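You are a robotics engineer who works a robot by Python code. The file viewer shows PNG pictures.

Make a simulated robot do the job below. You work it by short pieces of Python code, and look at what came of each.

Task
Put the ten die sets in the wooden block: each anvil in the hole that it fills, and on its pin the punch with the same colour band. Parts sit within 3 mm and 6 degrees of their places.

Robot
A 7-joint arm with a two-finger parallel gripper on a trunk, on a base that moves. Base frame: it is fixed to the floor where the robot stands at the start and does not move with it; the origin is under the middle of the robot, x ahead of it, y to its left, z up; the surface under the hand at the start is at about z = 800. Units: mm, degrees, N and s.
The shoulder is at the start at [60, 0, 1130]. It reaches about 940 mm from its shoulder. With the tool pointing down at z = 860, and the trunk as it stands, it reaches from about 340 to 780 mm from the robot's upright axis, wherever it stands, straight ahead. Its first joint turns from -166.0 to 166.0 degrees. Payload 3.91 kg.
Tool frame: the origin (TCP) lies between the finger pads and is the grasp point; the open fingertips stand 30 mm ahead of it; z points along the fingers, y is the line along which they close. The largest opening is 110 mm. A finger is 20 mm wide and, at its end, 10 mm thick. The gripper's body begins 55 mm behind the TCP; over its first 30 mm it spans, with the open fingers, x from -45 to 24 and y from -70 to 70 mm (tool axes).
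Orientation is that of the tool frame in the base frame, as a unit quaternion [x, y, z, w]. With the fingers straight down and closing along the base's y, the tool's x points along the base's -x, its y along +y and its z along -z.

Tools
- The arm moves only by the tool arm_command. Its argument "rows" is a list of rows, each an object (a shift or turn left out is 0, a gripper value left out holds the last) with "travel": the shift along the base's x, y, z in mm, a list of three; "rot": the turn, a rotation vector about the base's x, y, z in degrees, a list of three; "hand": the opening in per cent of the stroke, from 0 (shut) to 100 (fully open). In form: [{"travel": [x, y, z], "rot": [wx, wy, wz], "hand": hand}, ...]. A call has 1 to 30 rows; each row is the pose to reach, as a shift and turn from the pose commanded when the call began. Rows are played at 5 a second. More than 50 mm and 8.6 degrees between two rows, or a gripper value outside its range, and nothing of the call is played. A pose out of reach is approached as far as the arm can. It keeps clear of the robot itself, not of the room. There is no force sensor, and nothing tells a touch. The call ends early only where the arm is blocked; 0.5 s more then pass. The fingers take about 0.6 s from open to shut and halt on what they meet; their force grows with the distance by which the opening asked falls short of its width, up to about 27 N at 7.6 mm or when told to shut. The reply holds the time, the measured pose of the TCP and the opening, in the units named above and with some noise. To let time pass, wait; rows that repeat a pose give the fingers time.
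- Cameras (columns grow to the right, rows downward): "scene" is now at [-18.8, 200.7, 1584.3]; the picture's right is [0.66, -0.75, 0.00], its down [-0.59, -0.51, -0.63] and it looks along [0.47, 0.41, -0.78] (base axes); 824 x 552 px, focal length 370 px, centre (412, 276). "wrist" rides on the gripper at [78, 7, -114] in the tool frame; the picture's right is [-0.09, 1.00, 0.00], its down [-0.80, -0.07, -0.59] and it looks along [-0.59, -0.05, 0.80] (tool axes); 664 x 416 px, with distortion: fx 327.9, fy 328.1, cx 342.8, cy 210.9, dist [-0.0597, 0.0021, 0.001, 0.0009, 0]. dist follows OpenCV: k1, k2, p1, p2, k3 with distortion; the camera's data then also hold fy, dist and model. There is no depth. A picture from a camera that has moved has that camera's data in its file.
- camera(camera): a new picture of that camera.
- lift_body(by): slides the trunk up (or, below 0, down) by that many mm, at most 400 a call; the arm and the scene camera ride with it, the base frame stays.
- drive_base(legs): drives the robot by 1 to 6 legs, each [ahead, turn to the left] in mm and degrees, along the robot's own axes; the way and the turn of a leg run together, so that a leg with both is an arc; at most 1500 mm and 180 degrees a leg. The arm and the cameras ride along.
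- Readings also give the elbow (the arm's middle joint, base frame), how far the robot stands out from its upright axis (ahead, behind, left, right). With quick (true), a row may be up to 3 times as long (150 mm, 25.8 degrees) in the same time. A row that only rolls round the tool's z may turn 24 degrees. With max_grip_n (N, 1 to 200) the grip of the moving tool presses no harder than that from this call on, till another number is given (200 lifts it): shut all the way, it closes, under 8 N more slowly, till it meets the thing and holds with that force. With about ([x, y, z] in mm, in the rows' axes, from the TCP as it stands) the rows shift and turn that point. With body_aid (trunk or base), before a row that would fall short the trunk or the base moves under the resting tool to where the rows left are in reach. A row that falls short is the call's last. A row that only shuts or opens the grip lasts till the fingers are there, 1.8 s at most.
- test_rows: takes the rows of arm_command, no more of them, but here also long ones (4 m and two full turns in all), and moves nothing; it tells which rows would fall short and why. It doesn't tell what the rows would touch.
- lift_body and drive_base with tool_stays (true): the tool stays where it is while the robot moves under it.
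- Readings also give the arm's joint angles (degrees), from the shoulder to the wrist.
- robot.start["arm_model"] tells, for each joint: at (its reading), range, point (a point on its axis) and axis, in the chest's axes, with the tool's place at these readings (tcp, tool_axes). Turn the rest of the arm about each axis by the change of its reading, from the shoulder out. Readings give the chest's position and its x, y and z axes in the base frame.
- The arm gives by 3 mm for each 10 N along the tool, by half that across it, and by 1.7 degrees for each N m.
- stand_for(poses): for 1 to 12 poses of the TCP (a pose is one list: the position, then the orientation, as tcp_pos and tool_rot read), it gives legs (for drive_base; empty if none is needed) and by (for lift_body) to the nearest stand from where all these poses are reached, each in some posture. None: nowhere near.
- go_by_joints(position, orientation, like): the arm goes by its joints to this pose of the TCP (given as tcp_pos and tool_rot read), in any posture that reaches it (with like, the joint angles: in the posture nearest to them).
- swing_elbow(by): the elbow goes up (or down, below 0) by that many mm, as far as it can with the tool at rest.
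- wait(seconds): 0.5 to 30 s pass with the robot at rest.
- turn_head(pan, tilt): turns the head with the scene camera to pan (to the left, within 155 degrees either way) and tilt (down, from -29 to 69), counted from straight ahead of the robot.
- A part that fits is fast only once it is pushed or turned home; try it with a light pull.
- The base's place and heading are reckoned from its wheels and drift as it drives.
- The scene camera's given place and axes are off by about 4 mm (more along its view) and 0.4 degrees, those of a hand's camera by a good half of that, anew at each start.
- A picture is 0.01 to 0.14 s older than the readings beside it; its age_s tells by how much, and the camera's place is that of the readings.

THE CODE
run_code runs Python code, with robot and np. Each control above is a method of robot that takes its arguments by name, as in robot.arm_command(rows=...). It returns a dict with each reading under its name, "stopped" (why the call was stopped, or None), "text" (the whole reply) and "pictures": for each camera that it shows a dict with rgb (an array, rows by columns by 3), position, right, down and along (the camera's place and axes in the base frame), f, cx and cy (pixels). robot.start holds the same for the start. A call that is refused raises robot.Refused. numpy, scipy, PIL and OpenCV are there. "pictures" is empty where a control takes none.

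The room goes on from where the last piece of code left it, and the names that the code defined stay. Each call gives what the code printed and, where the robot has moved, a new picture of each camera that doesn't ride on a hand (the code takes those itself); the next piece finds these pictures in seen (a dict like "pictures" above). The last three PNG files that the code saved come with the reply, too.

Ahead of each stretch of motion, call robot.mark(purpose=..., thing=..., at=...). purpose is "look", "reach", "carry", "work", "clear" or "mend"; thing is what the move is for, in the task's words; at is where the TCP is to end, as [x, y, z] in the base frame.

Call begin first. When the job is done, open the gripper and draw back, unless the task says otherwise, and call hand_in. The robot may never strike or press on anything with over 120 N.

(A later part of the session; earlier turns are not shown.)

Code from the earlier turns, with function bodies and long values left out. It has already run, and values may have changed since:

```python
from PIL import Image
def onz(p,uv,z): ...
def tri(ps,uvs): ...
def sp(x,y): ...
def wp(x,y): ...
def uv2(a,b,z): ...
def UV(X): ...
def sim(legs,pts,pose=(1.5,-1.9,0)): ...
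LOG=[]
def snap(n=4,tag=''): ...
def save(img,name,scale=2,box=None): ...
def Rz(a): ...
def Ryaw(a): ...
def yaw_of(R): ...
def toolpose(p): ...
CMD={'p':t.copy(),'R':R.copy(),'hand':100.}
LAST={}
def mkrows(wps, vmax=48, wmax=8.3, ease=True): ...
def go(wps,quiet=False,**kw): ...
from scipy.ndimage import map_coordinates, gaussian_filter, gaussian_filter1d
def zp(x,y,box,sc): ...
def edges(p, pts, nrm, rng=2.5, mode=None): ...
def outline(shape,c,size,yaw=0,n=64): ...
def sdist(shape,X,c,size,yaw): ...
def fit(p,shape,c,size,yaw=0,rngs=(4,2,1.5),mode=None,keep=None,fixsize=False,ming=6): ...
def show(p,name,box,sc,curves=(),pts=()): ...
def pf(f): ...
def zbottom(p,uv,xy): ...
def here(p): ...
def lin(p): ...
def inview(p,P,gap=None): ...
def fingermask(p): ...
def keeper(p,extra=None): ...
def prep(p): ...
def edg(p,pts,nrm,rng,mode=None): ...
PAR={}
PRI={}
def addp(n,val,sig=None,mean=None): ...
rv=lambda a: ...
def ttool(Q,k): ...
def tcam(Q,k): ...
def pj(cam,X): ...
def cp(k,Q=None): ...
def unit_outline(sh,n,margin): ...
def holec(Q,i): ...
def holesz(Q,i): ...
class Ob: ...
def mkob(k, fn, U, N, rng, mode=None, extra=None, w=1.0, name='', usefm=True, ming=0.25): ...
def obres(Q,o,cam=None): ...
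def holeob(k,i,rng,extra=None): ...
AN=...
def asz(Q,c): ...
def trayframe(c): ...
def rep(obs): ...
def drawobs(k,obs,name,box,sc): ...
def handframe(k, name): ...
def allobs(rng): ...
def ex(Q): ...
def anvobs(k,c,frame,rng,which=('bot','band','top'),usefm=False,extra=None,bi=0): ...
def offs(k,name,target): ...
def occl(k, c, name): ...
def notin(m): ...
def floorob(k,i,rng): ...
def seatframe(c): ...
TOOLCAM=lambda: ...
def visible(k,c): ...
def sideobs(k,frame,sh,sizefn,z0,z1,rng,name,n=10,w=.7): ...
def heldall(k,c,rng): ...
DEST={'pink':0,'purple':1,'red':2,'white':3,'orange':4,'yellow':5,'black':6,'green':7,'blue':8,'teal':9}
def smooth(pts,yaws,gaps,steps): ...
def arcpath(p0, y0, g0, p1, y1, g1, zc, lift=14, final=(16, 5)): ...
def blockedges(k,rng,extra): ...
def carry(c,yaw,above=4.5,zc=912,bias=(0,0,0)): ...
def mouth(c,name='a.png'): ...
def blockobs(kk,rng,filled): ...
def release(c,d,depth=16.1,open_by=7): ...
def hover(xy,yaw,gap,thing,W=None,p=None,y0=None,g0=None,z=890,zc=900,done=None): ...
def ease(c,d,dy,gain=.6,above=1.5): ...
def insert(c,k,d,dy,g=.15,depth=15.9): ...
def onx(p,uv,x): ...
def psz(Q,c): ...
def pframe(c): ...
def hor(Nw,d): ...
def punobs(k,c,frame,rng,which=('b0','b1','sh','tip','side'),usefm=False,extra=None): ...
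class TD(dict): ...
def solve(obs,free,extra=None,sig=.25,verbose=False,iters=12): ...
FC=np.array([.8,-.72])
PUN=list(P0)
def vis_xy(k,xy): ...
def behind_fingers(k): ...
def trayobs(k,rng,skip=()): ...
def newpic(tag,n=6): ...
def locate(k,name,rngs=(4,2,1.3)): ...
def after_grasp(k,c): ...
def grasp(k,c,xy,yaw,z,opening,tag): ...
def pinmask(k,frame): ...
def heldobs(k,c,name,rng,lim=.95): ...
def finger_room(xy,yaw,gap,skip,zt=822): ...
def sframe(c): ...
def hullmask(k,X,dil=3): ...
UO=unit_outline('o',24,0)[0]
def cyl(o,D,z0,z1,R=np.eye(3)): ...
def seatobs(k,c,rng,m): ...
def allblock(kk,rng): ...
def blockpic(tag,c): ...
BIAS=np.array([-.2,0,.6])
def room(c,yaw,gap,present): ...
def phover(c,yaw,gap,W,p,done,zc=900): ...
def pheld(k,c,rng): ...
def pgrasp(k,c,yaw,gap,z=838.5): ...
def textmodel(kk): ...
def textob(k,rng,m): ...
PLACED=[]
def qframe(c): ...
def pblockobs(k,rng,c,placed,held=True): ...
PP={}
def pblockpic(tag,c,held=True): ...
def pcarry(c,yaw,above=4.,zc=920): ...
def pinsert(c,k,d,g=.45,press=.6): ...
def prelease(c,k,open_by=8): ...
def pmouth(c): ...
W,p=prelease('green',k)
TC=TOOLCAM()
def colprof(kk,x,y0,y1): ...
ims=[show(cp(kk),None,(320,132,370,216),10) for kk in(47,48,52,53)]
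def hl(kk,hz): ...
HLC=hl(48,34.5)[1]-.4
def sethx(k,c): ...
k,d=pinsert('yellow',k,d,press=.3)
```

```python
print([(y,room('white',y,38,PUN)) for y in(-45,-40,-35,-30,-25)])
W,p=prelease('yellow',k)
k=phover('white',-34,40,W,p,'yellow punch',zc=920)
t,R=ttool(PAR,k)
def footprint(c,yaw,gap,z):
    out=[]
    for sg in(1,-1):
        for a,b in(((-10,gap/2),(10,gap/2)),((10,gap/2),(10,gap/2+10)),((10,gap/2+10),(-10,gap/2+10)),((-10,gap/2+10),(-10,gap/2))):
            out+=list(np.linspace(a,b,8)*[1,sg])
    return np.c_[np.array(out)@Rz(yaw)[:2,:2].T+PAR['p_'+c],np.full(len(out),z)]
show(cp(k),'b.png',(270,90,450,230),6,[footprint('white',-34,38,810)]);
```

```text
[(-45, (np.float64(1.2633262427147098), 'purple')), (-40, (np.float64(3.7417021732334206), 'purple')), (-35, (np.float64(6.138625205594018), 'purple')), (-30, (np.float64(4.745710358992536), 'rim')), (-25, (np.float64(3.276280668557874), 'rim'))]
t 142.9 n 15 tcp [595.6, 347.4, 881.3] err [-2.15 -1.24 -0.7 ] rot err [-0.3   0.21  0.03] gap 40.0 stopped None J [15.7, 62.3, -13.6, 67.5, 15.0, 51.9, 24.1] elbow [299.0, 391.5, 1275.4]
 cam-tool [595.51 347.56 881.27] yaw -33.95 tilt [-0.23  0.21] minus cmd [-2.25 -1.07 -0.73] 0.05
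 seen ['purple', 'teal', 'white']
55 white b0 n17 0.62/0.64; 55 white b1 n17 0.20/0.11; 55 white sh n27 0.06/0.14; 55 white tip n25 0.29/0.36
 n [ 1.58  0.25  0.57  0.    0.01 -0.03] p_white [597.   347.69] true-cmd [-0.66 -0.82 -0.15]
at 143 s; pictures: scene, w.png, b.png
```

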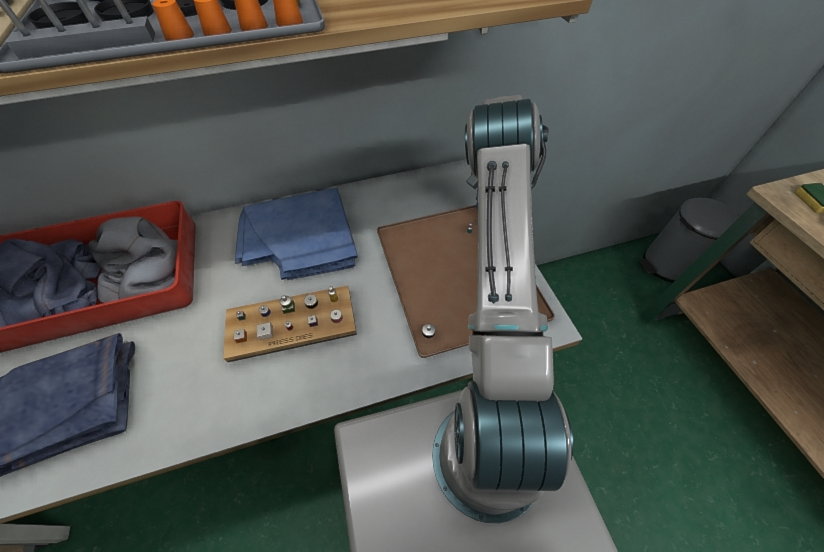

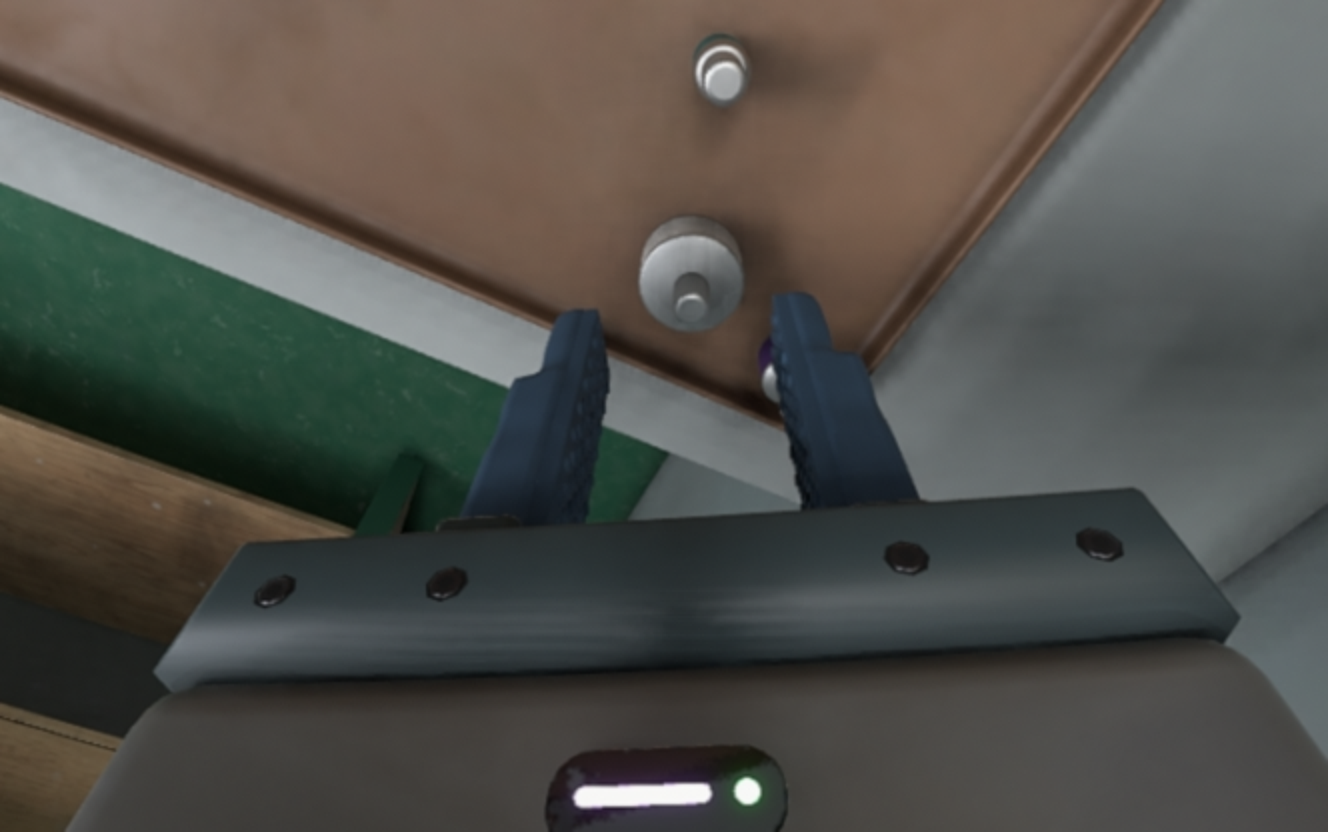

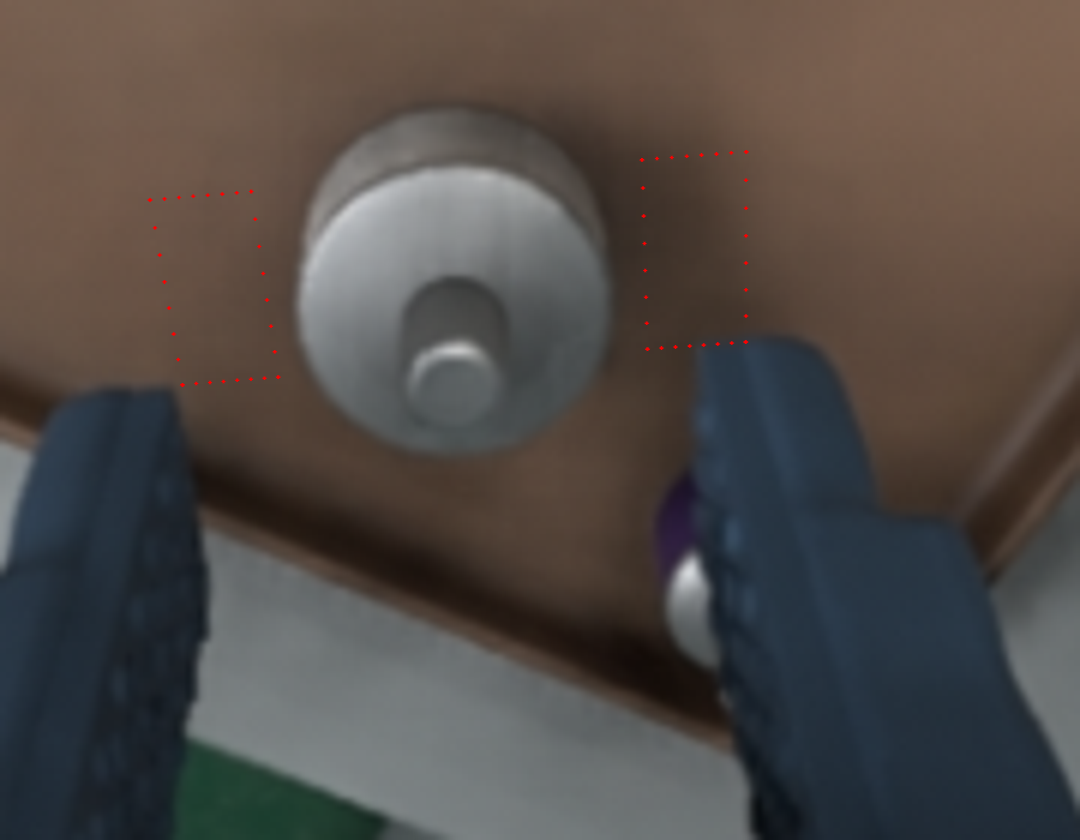

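```python
def pcarry(c,yaw,above=4.,zc=920):
    sethx(len(LOG)-1,c)
    h=PAR['hp_'+c];T=sframe(c)(PAR)[0];tg=T+[0,0,8.3+above]-Ryaw(yaw)@h[:3]-BIAS
    robot.mark(purpose='carry',thing=c+' punch',at=[float(x) for x in tg-[0,0,above+8.3]])
    go(arcpath(CMD['p'],yaw_of(CMD['R']),0,tg,yaw,0,zc))
    return pmouth(c)
def pmouth(c):
    k,obs=pblockpic(c+'-punch mouth',c);nm='hp_'+c;sethx(k,c);d=offs(k,nm,sframe(c)(PAR)[0])
    o,R=sframe(c)(PAR);U,_=unit_outline(AN[c][0],60,0)
    def ring(kk):
        oo,RR=handframe(kk,nm)(PAR);return np.r_[oo+(UO*psz(PAR,c))@RR.T,oo+(UO*9.3+[0,0,31.5])@RR.T]
    a=show(cp(k),None,(295,115,395,225),7,[o+(U*asz(PAR,c))@R.T,ring(k)])
    b=show(cp(k-1),None,(295,115,395,225),7,[ring(k-1)])
    Image.fromarray(np.hstack([b,a])).save('a.png')
    save(LOG[k]['rgb'],'w.png');return k,d
for rng in (2,1.3):
    obs=[o for kk in (48,49,53,54) for o in pblockobs(kk,rng,*PP[kk])]+[o for kk in (36,40,44) for o in allblock(kk,rng)]
    solve(obs,['s_teal','s_pink','s_white','s_yellow']+['n%d'%kk for kk in (48,49,53,54)])
for c in ('teal','pink','white','yellow'): print(c,(PAR['s_'+c][:2]-holec(PAR,DEST[c])[:2])@Rz(PAR['blk'][3])[:2,:2],PAR['s_'+c][2]-PAR['blk'][3])
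k=pgrasp(k,'white',-34,38.5,z=839)
assert 27<LAST['r']['finger_gap']<31.5
k,d=pcarry('white',25,zc=920)
```

```text
teal [ 0.29 -0.19] 0.29014222153374547
pink [-0.07 -0.53] 2.4293456135637825e-10
white [-0.39 -0.25] 0.22082336214176834
yellow [-0.69 -0.02] 4.200728653813712e-11
t 144.4 n 4 tcp [597.3, 347.4, 840.1] err [-1.13 -1.19  1.37] rot err [-0.22  0.07  0.03] gap 29.4 stopped None J [16.2, 66.7, -12.9, 65.9, 15.5, 49.0, 23.9] elbow [310.5, 390.5, 1246.1]
 cam-tool [596.95 348.27 839.02] yaw -33.96 tilt [-0.12 -0.01] minus cmd [-1.48 -0.32  0.29] 0.04
 seen ['teal', 'white']
56 white b0 n16 0.03/0.10; 56 white b1 n16 -0.18/0.84; 56 white sh n11 0.44/0.42; 56 white tip n16 -0.10/0.29
 n [ 0.25 -0.83  0.28 -0.01  0.03  0.01] held [-0.22 -0.73 35.35 -0.    0.04  0.08] +- [0.21 0.06 0.38 0.01 0.18 0.25] true-cmd [-1.23 -1.15  0.57]
 highlight row 191.0 -> x 0.30 (edge fit -0.22)
t 148.9 n 20 tcp [176.1, 840.4, 888.8] err [-0.2  -1.73  0.67] rot err [ 0.02 -0.11  0.18] gap 29.4 stopped None J [-44.0, 46.6, -1.4, 99.7, 1.7, 33.6, 37.9] elbow [72.4, 636.2, 1364.7]
 cam-tool [175.53 841.78 888.54] yaw 25.14 tilt [ 0.17 -0.05] minus cmd [-0.78 -0.35  0.41] 0.14
 seen ['black', 'blue', 'edge1', 'edge2', 'edge3', 'green', 'orange', 'pink', 'purple', 'red', 'text', 'white', 'yellow'] rms 0.17
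 n [ 0.55 -0.47 -0.69 -0.08 -0.03  0.15] +- [0.07 0.06 0.07] true-cmd [-0.22 -0.82 -0.27]
 highlight row 191.0 -> x 0.30 (edge fit 0.30)
  target-part world [ -0.03   0.76 -11.42] tool [-0.28  0.69 11.43] part tilt [ 0.09 -0.07]
at 149 s; pictures: scene, b.png, a.png, w.png
```

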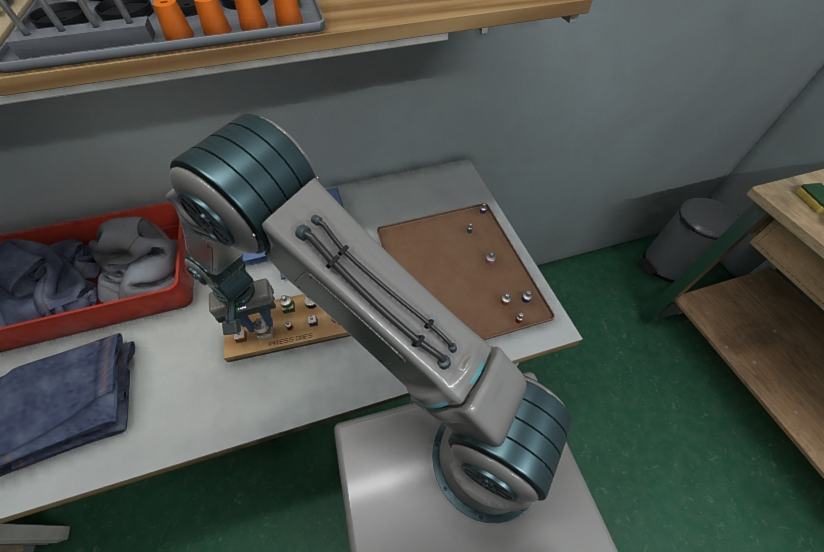

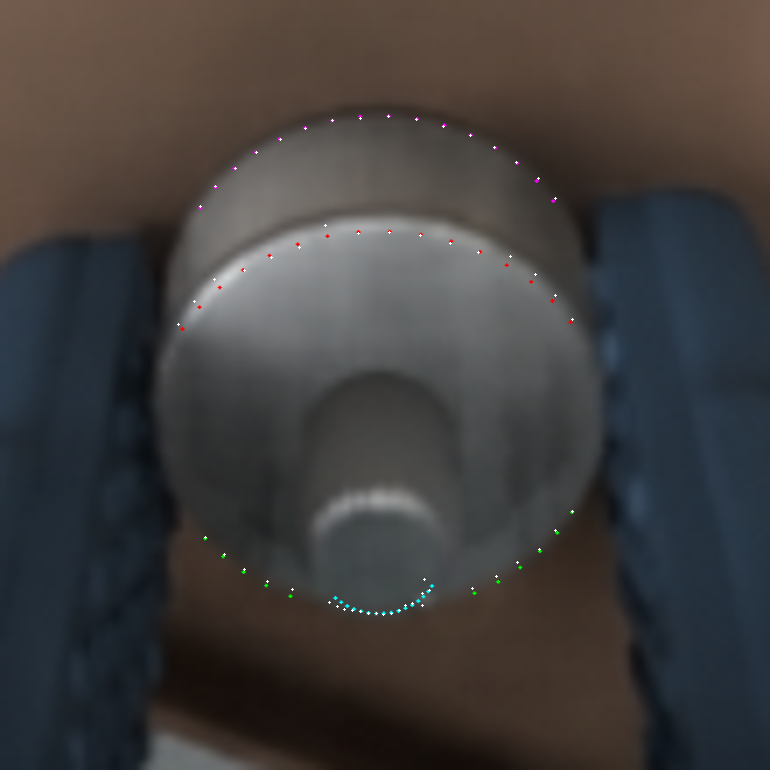

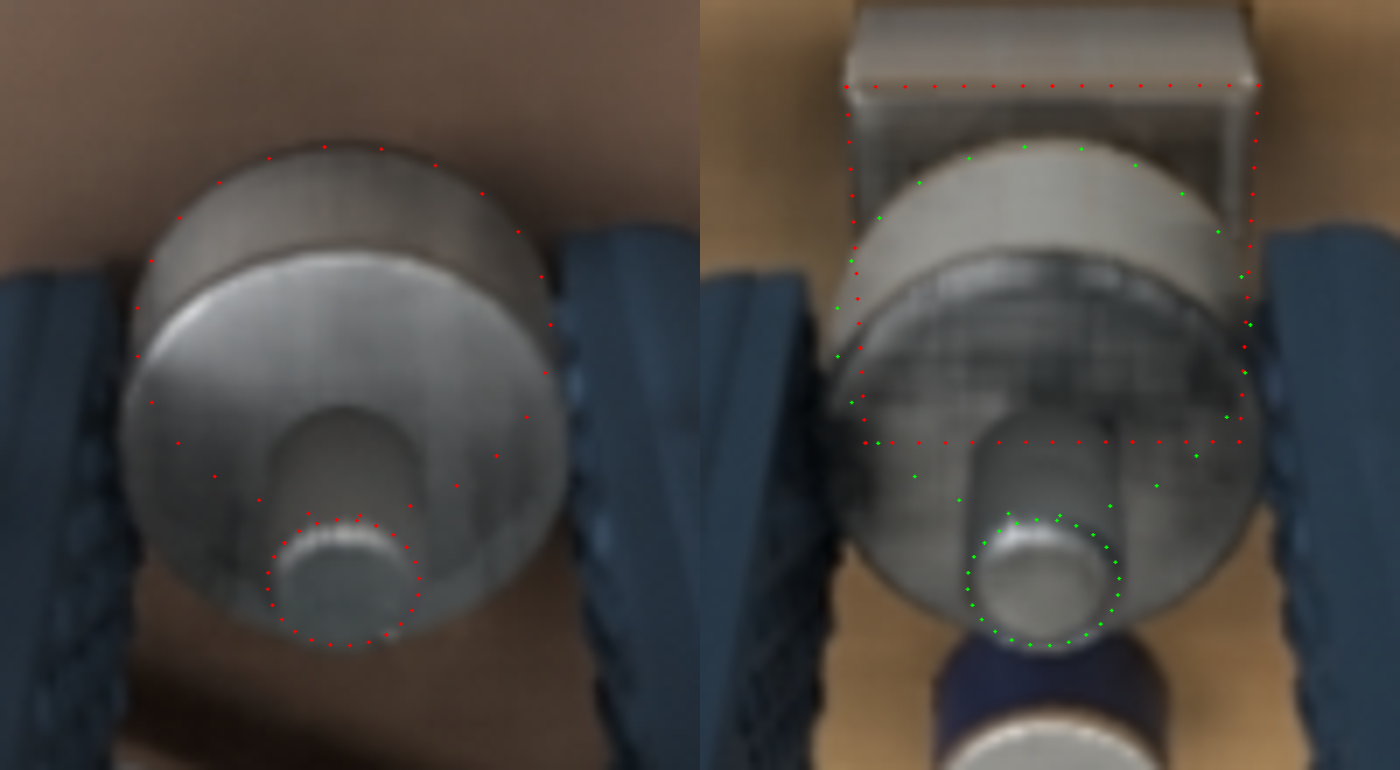

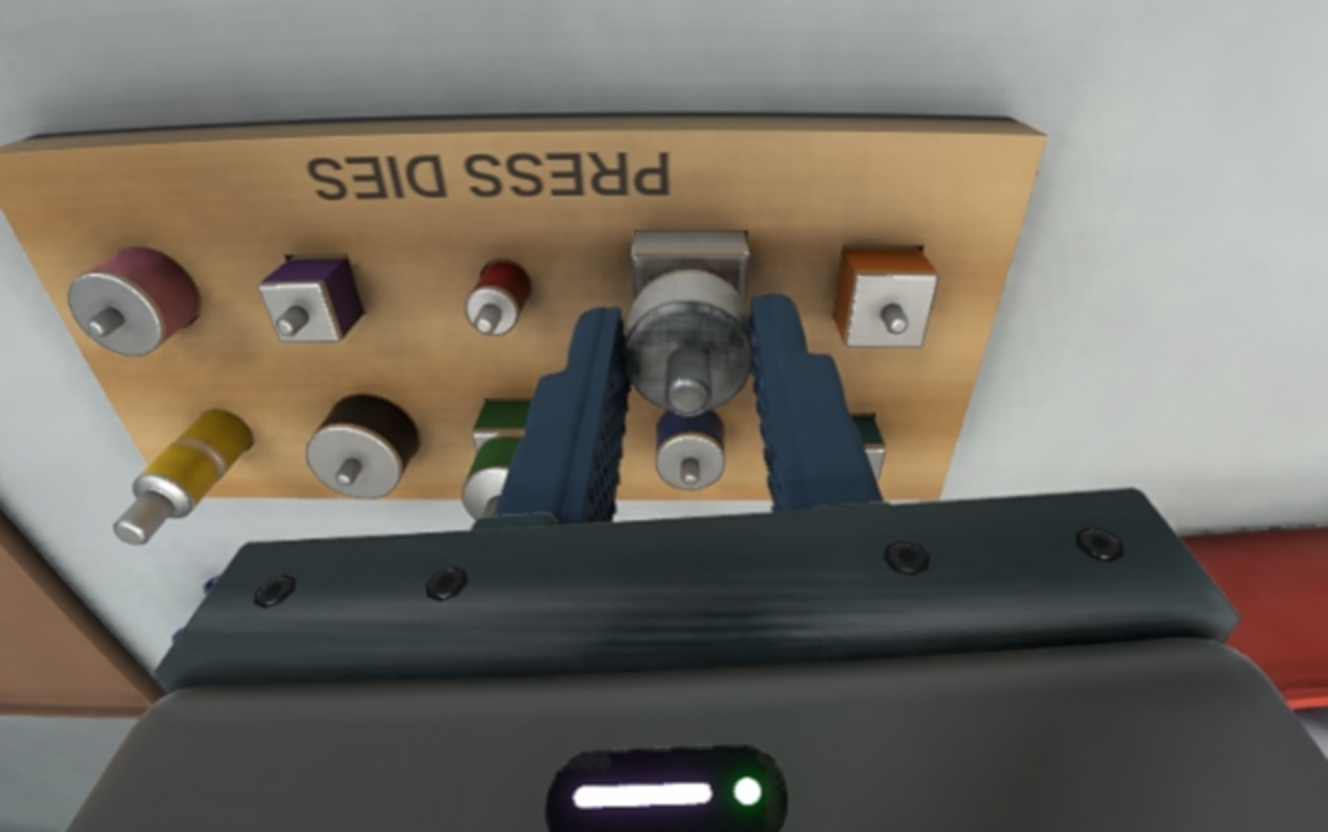

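```python
k,d=pinsert('white',k,d,press=.3)
hh=hl(k,PAR['hp_white'][2]);print(hh)
assert d[2]>-1.6 and abs(hh[0]-191)<1
rest=[x for x in PUN]
print([(y,round(room('purple',y,26,rest)[0],1)) for y in range(-90,91,10)])
```

```text
corr [ -0.04   0.31 -11.91]
t 150.2 n 5 tcp [176.4, 841.8, 876.6] err [ 0.14 -0.64  0.68] rot err [ 0.05 -0.22  0.18] gap 29.4 stopped None J [-44.2, 48.0, -1.5, 99.3, 1.7, 32.5, 38.1] elbow [74.2, 638.4, 1356.1]
 cam-tool [175.81 842.16 876.64] yaw 25.20 tilt [ 0.17 -0.2 ] minus cmd [-0.46 -0.28  0.72] 0.20
 seen ['black', 'blue', 'edge1', 'edge2', 'edge3', 'green', 'orange', 'pink', 'purple', 'red', 'text', 'yellow'] rms 0.15
 n [ 0.36 -0.    0.62 -0.07 -0.04  0.05] +- [0.06 0.06 0.06] true-cmd [-0.1  -0.28  1.34]
  target-part world [-0.21 -0.09 -0.83] tool [0.24 0.01 0.83] part tilt [ 0.09 -0.24]
58 white b0 n16 0.59/0.52; 58 white b1 n16 -0.93/1.34; 58 white sh n11 -0.42/0.21; 58 white tip n17 0.64/0.15
(np.float64(190.9999999999995), np.float64(4.110164287505427))
[(-90, np.float64(1.1)), (-80, np.float64(1.5)), (-70, np.float64(2.6)), (-60, np.float64(2.2)), (-50, np.float64(1.3)), (-40, np.float64(1.1)), (-30, np.float64(-0.3)), (-20, np.float64(-2.2)), (-10, np.float64(-3.5)), (0, np.float64(-3.9)), (10, np.float64(-3.7)), (20, np.float64(-2.6)), (30, np.float64(-2.7)), (40, np.float64(-3.7)), (50, np.float64(-3.9)), (60, np.float64(-3.4)), (70, np.float64(-2.2)), (80, np.float64(-0.2)), (90, np.float64(1.1))]
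at 150 s; pictures: scene, a.png
```

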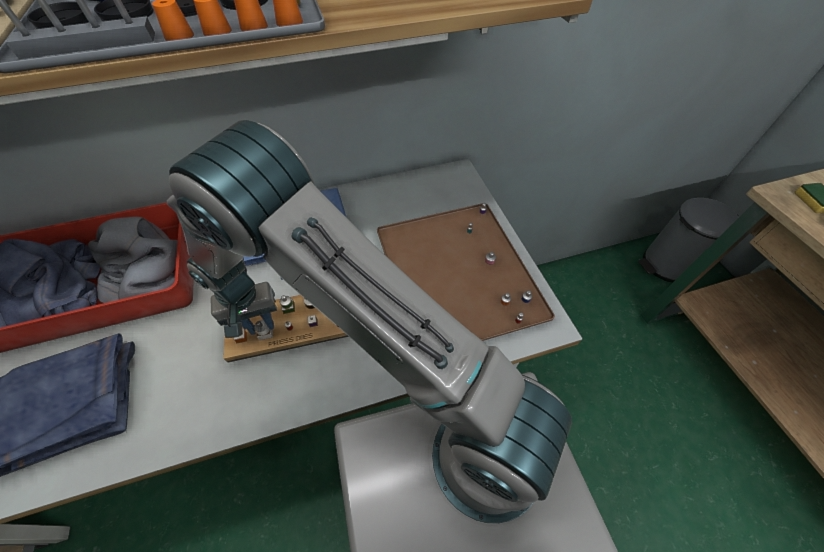

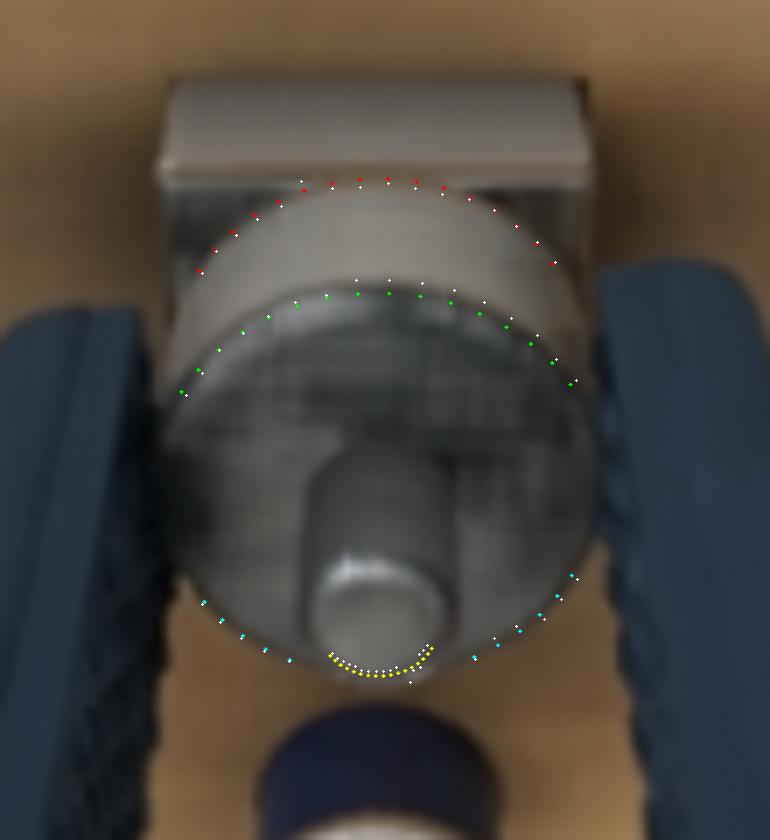

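```python
W,p=prelease('white',k)
k=phover('purple',-40,28,W,p,'white punch',zc=920)
show(cp(k),'b.png',(270,90,450,230),6,[footprint('purple',-40,26,810.5)]);
```

```text
t 155.0 n 19 tcp [633.1, 353.5, 883.1] err [-0.42 -2.22  1.1 ] rot err [-0.18  0.19  0.23] gap 27.6 stopped None J [16.1, 68.4, -14.7, 53.8, 15.7, 59.4, 31.7] elbow [317.1, 391.2, 1239.1]
 cam-tool [632.8  353.66 883.73] yaw -39.78 tilt [-0.16  0.02] minus cmd [-0.72 -2.07  1.73] 0.22
 seen ['purple']
59 purple b1 n10 -0.54/0.84; 59 purple tip n25 -0.06/0.54
 n [-0.36  0.62 -0.41  0.01  0.01  0.  ] p_purple [633.17 354.42] true-cmd [-1.08 -1.45  1.32]
at 155 s; pictures: scene, w.png, b.png
```

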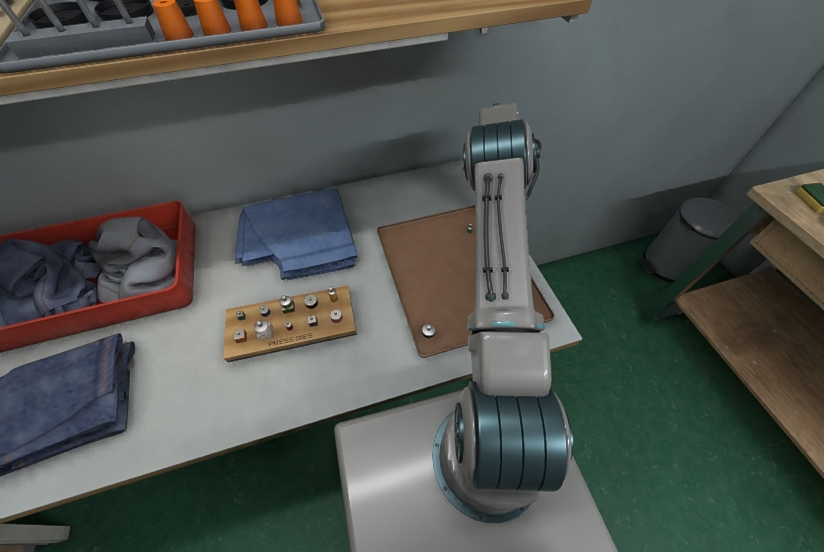

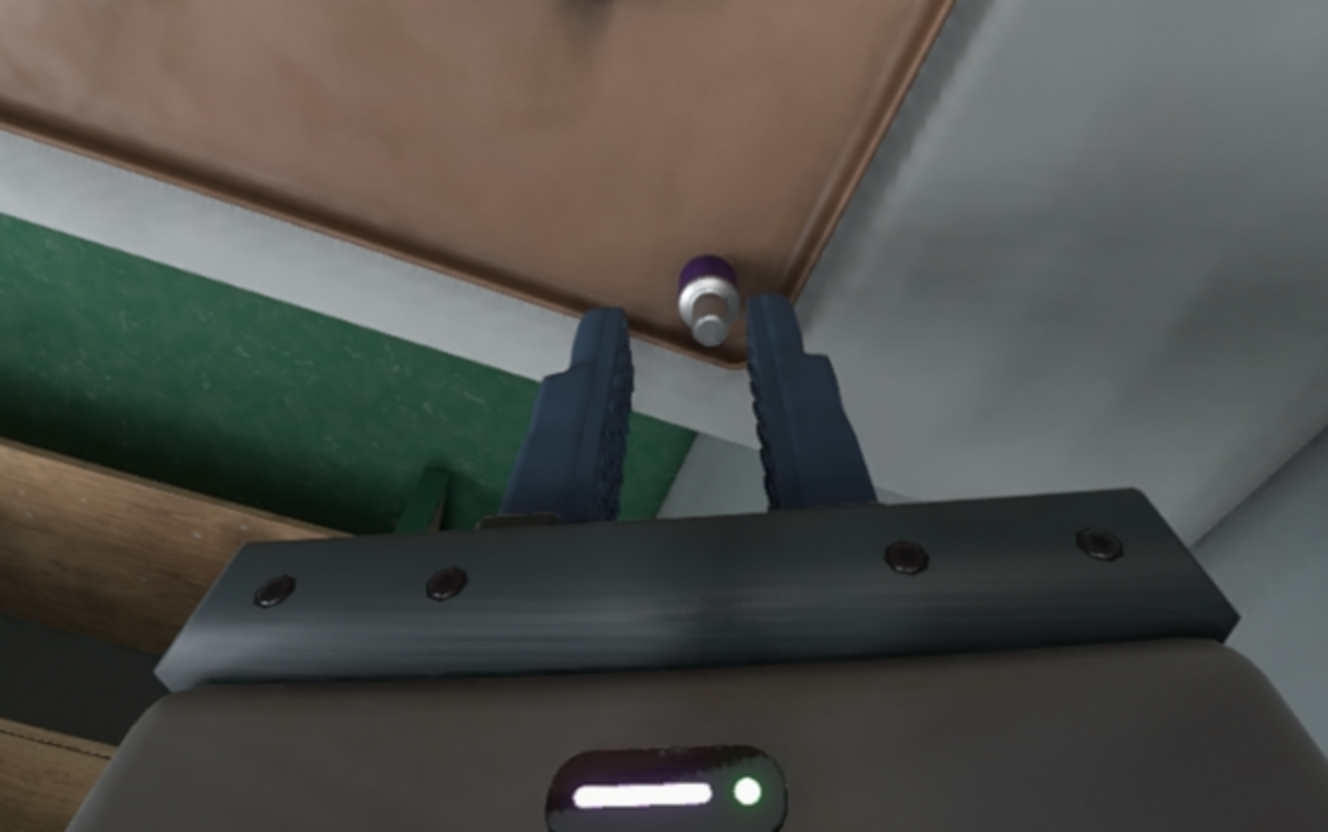

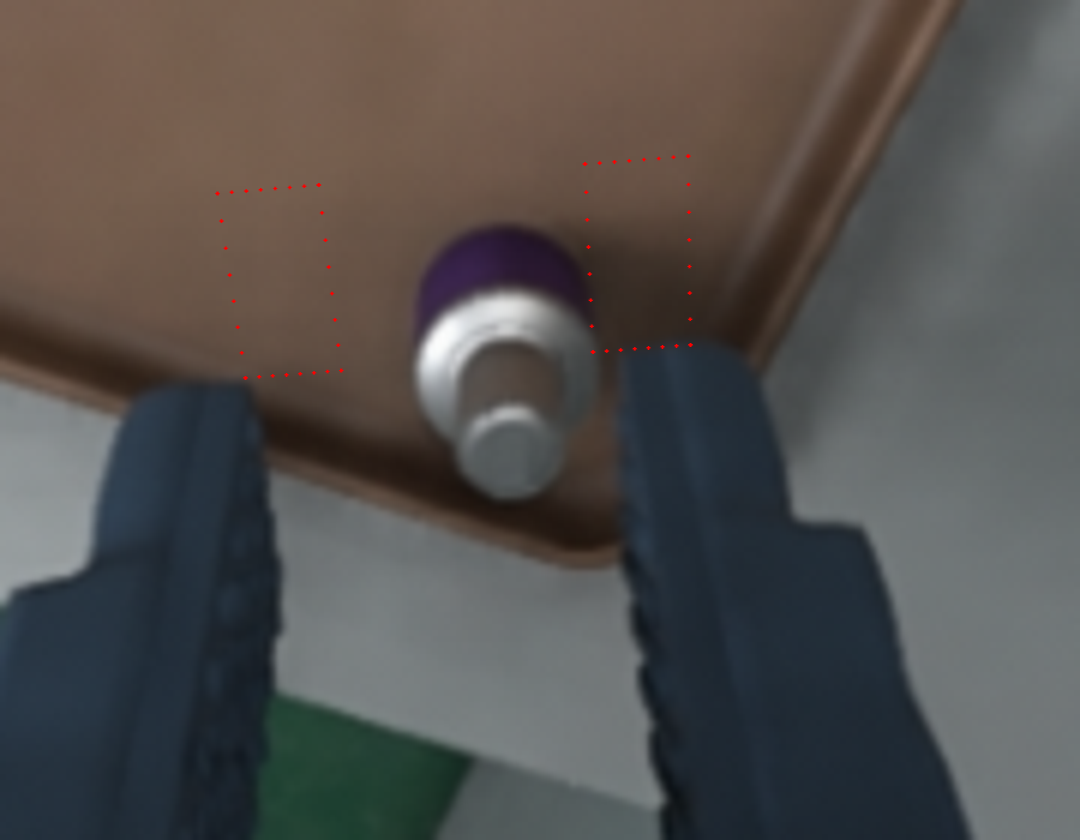

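```python
PAR['n%d'%k][:]=0
X=onz(cp(k),zp(511,455,(270,90),6),PAR['tray'][0]+32);print(X)
addp('p_purple',X[:2],3)
for rng in (2.5,1.3):
    ob=punobs(k,'purple',pframe('purple'),rng);solve(ob,['p_purple'])
rep(ob);print(PAR['p_purple'])
ims=[]
for kk in (13,22,26,46,55,k):
    o=np.r_[PAR['p_purple'],PAR['tray'][0]];a=pj(tcam(PAR,kk),o+[0,0,15])[0]
    x0=int(np.clip(a[0]-30,0,604));y0=int(np.clip(a[1]-30,0,356))
    ims.append(show(cp(kk),None,(x0,y0,x0+60,y0+60),5,[o+UO*18,o+UO*18+[0,0,16],o+UO*9.3+[0,0,31.5]]))
Image.fromarray(np.hstack(ims)).save('a.png')
print([(y,round(room('purple',y,26,['purple'])[0],1)) for y in range(-90,91,10)])
show(cp(k),'b.png',(270,90,450,230),6,[footprint('purple',-40,26,810.5),footprint('purple',-66,26,810.5)]);
```

```text
[642.1  351.95 835.95]
59 purple b0 n18 -0.29/0.17; 59 purple b1 n18 0.08/0.07; 59 purple sh n15 -0.03/0.17; 59 purple tip n21 -1.18/0.25; 59 purple side n10 -0.13/0.79; 59 purple side n10 -0.25/0.64
[641.95 352.02]
[(-90, np.float64(-6.1)), (-80, np.float64(-5.8)), (-70, np.float64(-4.6)), (-60, np.float64(-5.0)), (-50, np.float64(-5.9)), (-40, np.float64(-6.1)), (-30, np.float64(-7.6)), (-20, np.float64(-9.5)), (-10, np.float64(-10.8)), (0, np.float64(-11.3)), (10, np.float64(-11.0)), (20, np.float64(-9.9)), (30, np.float64(-10.0)), (40, np.float64(-11.0)), (50, np.float64(-11.3)), (60, np.float64(-10.7)), (70, np.float64(-9.5)), (80, np.float64(-7.5)), (90, np.float64(-6.1))]
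at 155 s; pictures: a.png, b.png
```

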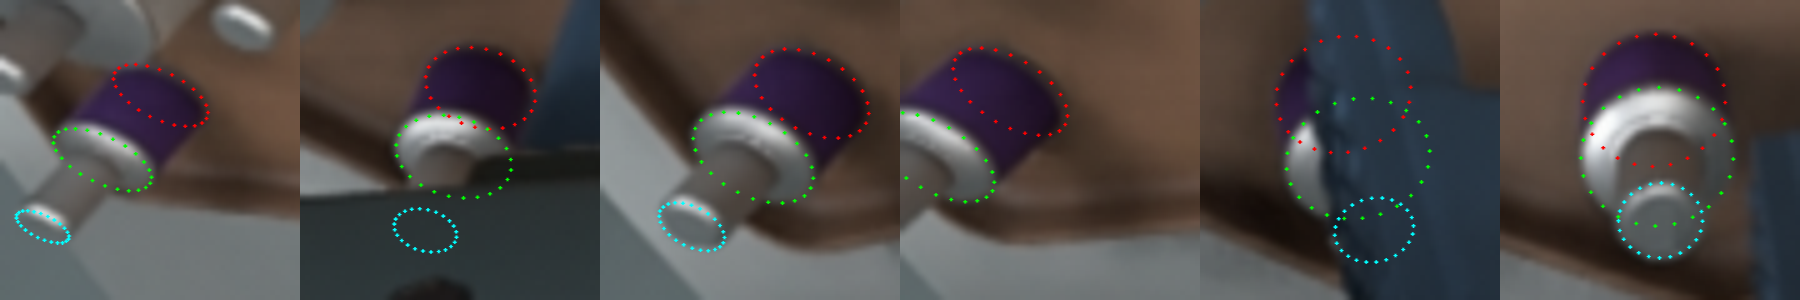

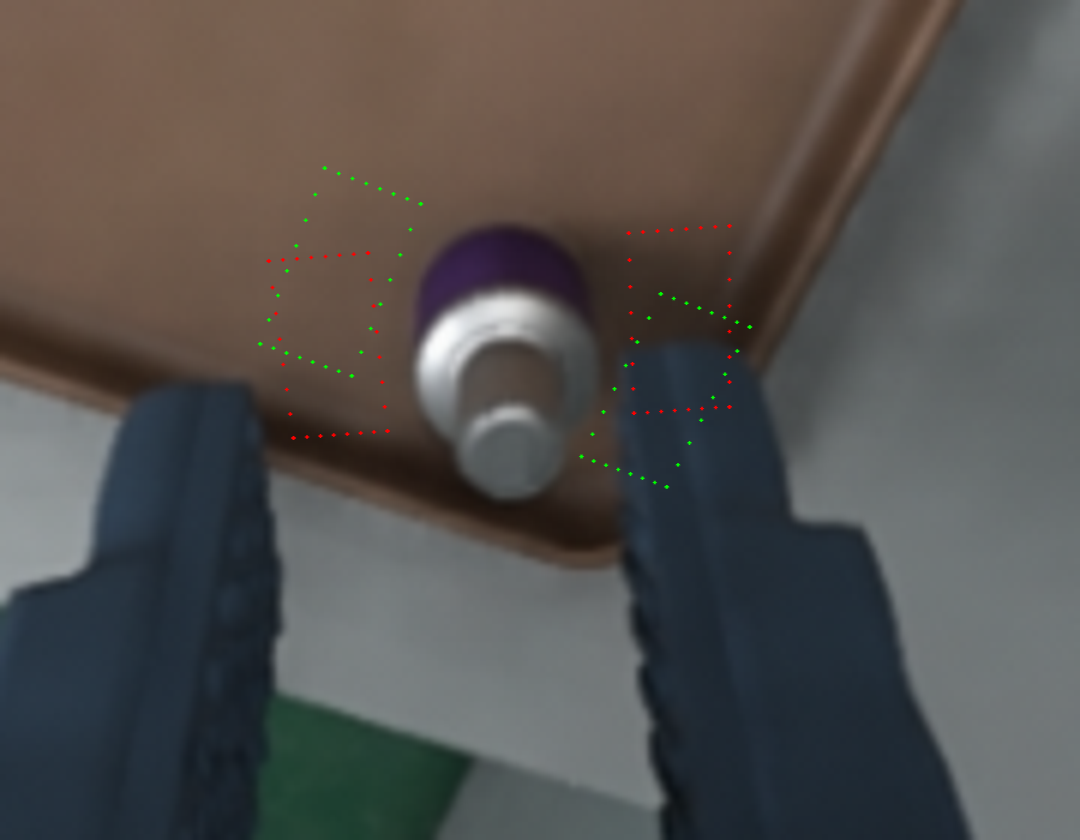

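```python
def pgrasp(k,c,yaw,gap,z=838.5,back=0):
    k=grasp(k,c,PAR['p_'+c]-back*Rz(yaw)[:2,0],yaw,z,gap,c+' punch');LOG[k]['tag']=c+'-punch grasp'
    PUN.remove(c);nm='hp_'+c
    addp(nm,[FC[0]-back,FC[1],CMD['p'][2]+.6-PAR['tray'][0],0,0,0],[3,.07,3,.01,.2,.3]);zc=CMD['p'][2]+.6
    for rng in (4,2,1.3):
        obs=trayobs(k,rng)+pheld(k,c,rng)
        SD=solve(obs,['n%d'%k,nm],lambda Q:[(handframe(k,nm)(Q)[0][2]-Q['tray'][0])/.1,(ttool(Q,k)[0][2]-zc)/.8],sig=.5 if rng>3 else .25)
    print(' seen',sorted({o.name.split()[0] for o in obs}));rep([o for o in obs if o.name.split()[0]==c]);print(' n',PAR['n%d'%k],'held',PAR[nm],'+-',SD[nm],'true-cmd',ttool(PAR,k)[0]-CMD['p'])
    drawobs(k,obs,'b.png',(290,120,400,230),7);return k
k=pgrasp(k,'purple',-40,25,z=842.7,back=2)
assert 15<LAST['r']['finger_gap']<19.5
k,d=pcarry('purple',22,zc=922)
```

```text
t 156.4 n 4 tcp [642.1, 353.6, 843.5] err [ 0.22 -0.92  1.73] rot err [-0.18  0.19  0.23] gap 16.6 stopped None J [16.8, 74.5, -14.3, 47.8, 15.9, 59.2, 32.5] elbow [325.2, 383.9, 1196.3]
 cam-tool [643.43 354.73 842.46] yaw -39.78 tilt [-0.12  0.16] minus cmd [1.55 0.21 0.69] 0.22
 seen ['purple']
60 purple b0 n17 -0.04/0.36; 60 purple b1 n15 -0.11/0.19; 60 purple sh n4 0.34/0.37; 60 purple tip n17 -0.36/0.37
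 n [ 0.    0.   -0.29  0.    0.    0.  ] held [-0.94 -0.7  38.22  0.   -0.05  0.14] +- [0.26 0.06 0.45 0.01 0.18 0.26] true-cmd [1.55 0.21 0.41]
 highlight row 188.9 -> x -0.47 (edge fit -0.94)
t 160.3 n 18 tcp [213.1, 740.4, 891.9] err [-0.61 -1.05  0.9 ] rot err [0.11 0.02 0.01] gap 16.4 stopped None J [-34.3, 40.3, -1.2, 114.0, 2.1, 25.7, 31.0] elbow [101.7, 591.1, 1392.5]
 cam-tool [212.83 741.25 890.29] yaw 22.10 tilt [0.27 0.17] minus cmd [-0.88 -0.19 -0.71] 0.10
 seen ['black', 'blue', 'edge1', 'edge2', 'edge3', 'green', 'orange', 'pink', 'purple', 'red', 'teal', 'text', 'white', 'yellow'] rms 0.17
 n [ 0.24  0.37  1.51 -0.15 -0.02 -0.03] +- [0.08 0.06 0.06] true-cmd [-0.65  0.18  0.8 ]
 highlight row 189.0 -> x -0.52 (edge fit -0.47)
  target-part world [  0.5   -0.28 -12.49] tool [-0.38 -0.48 12.49] part tilt [0.12 0.15]
at 160 s; pictures: scene, b.png, a.png, w.png
```

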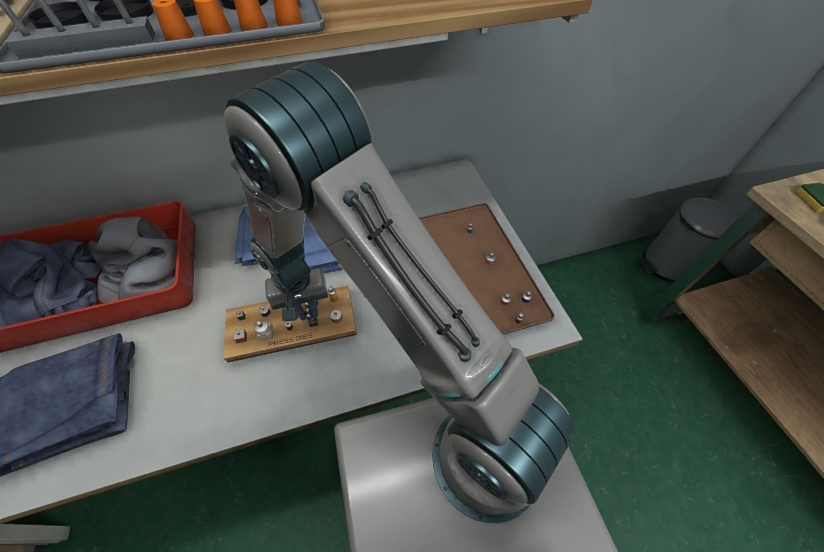

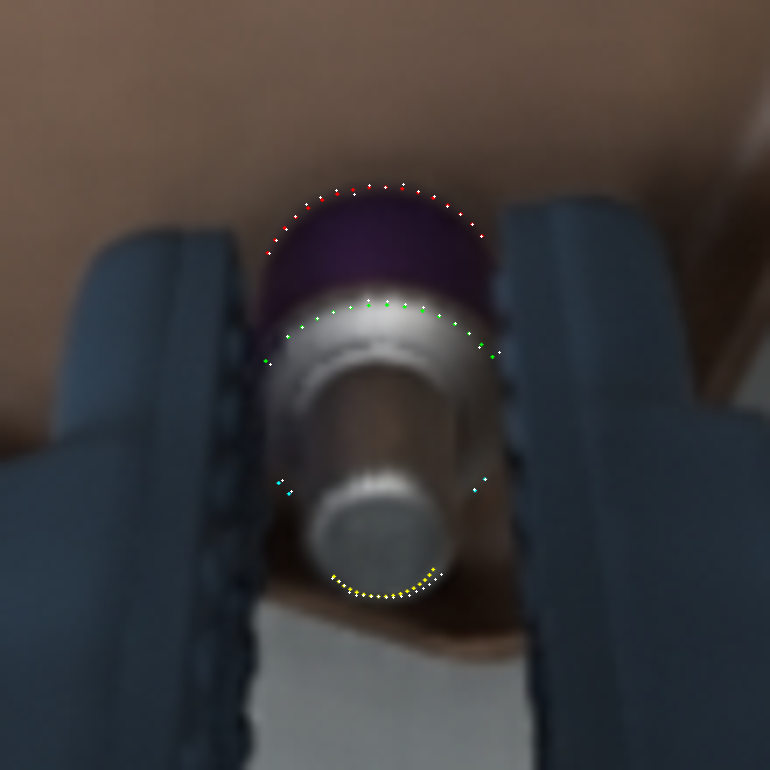

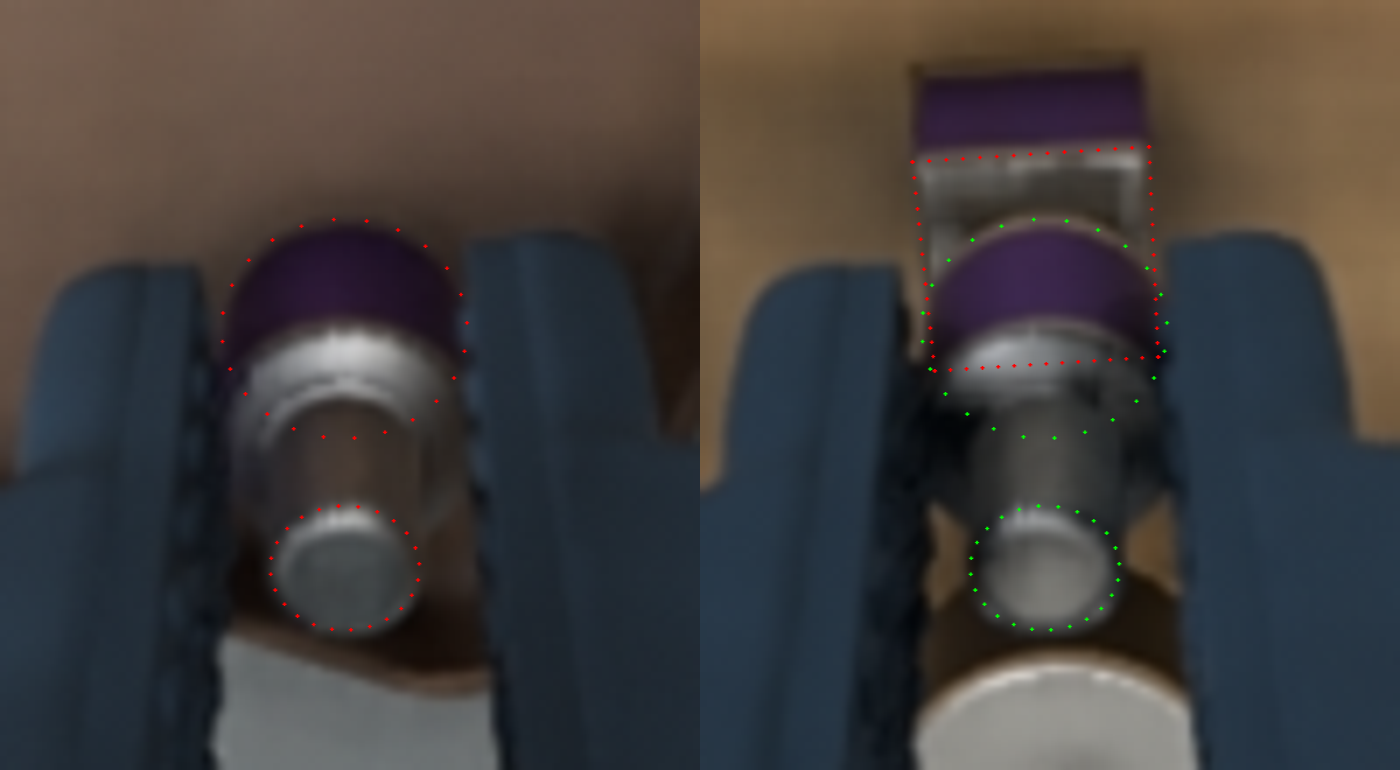

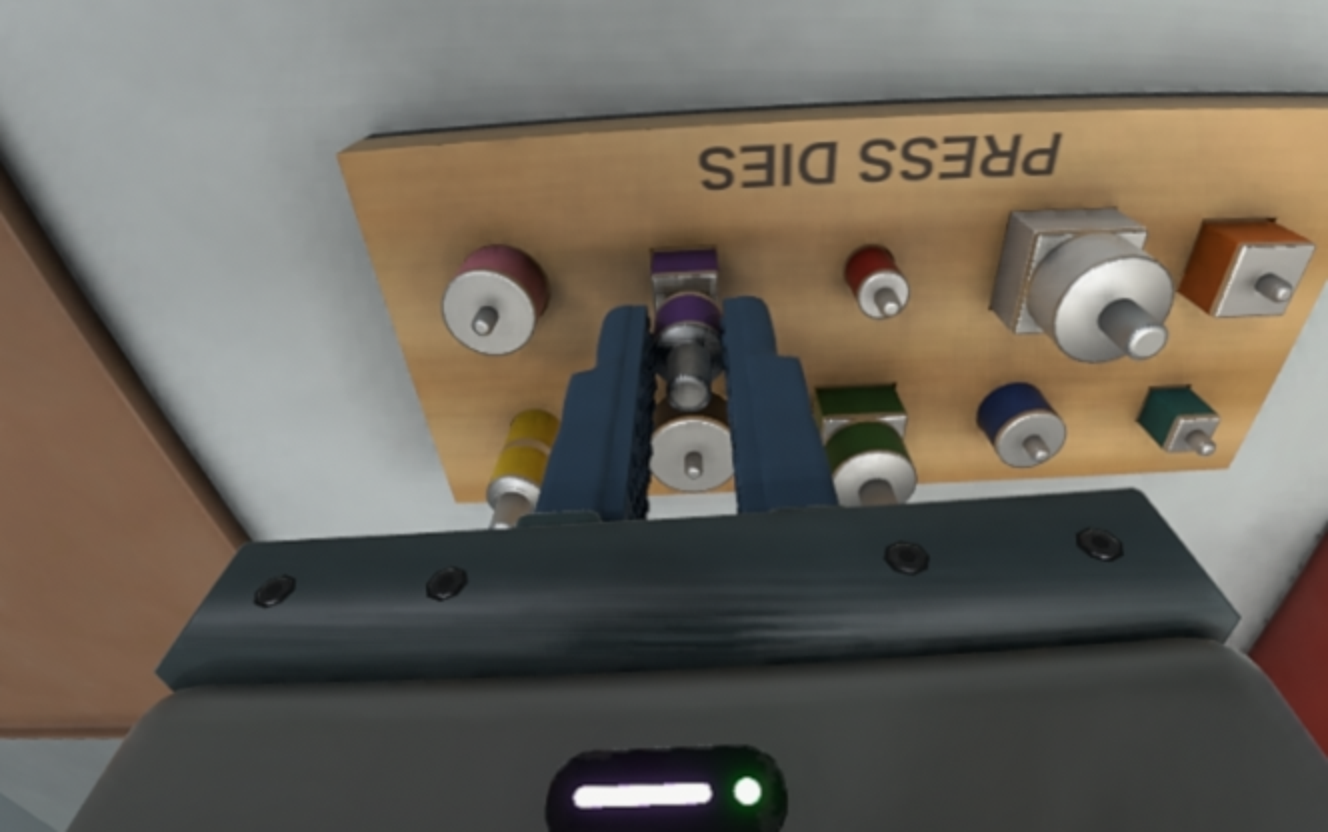

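```python
def seat(c,k,d,press=.3):
    y0=hl(k,PAR['hp_'+c][2])[0]
    k,d=pinsert(c,k,d,press=press);y1=hl(k,PAR['hp_'+c][2])[0];print(' highlight',y0,y1)
    assert d[2]>-1.7 and abs(y1-y0)<1,'not seated'
    return k,d
k,d=seat('purple',k,d)
W,p=prelease('purple',k)
k=phover('teal',5,28,W,p,'purple punch',zc=920)
```

```text
corr [  0.25  -0.18 -12.39]
t 161.5 n 5 tcp [212.4, 739.7, 882.1] err [-1.57 -1.57  3.79] rot err [0.11 0.02 0.01] gap 16.3 stopped None J [-34.2, 41.7, -1.1, 113.8, 2.1, 24.4, 30.9] elbow [104.7, 596.5, 1387.6]
 cam-tool [213.85 739.92 881.08] yaw 22.03 tilt [0.2  0.08] minus cmd [-0.12 -1.35  2.77] 0.03
 seen ['black', 'blue', 'edge2', 'edge3', 'green', 'orange', 'pink', 'red', 'teal', 'text', 'white', 'yellow'] rms 0.16
 n [-0.43  1.06 -0.8  -0.04  0.04  0.04] +- [0.07 0.06 0.06] true-cmd [-0.54 -0.29  1.97]
  target-part world [ 0.12  0.34 -0.98] tool [-0.24  0.27  0.98] part tilt [0.16 0.11]
62 purple b0 n17 0.78/0.86; 62 purple b1 n17 0.23/0.56; 62 purple sh n5 -0.28/0.29; 62 purple tip n17 0.69/0.14
 highlight 188.9999999999996 188.9999999999996
t 165.8 n 16 tcp [559.5, 389.5, 885.1] err [0.45 0.47 3.1 ] rot err [-0.24  0.22  0.27] gap 27.6 stopped None J [17.2, 56.4, -3.2, 78.5, 3.5, 45.3, -5.1] elbow [283.8, 384.5, 1307.9]
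 cam-tool [558.92 389.02 883.3 ] yaw 5.29 tilt [-0.15  0.22] minus cmd [-0.13 -0.01  1.3 ] 0.29
 seen ['teal']
63 teal b0 n18 0.38/0.32; 63 teal b1 n13 -0.81/0.30; 63 teal sh n11 0.41/1.22; 63 teal tip n25 0.06/0.29
 n [0.57 0.15 0.43 0.01 0.01 0.  ] p_teal [558.03 388.16] true-cmd [0.44 0.15 1.73]
at 166 s; pictures: scene, a.png, w.png, b.png
```

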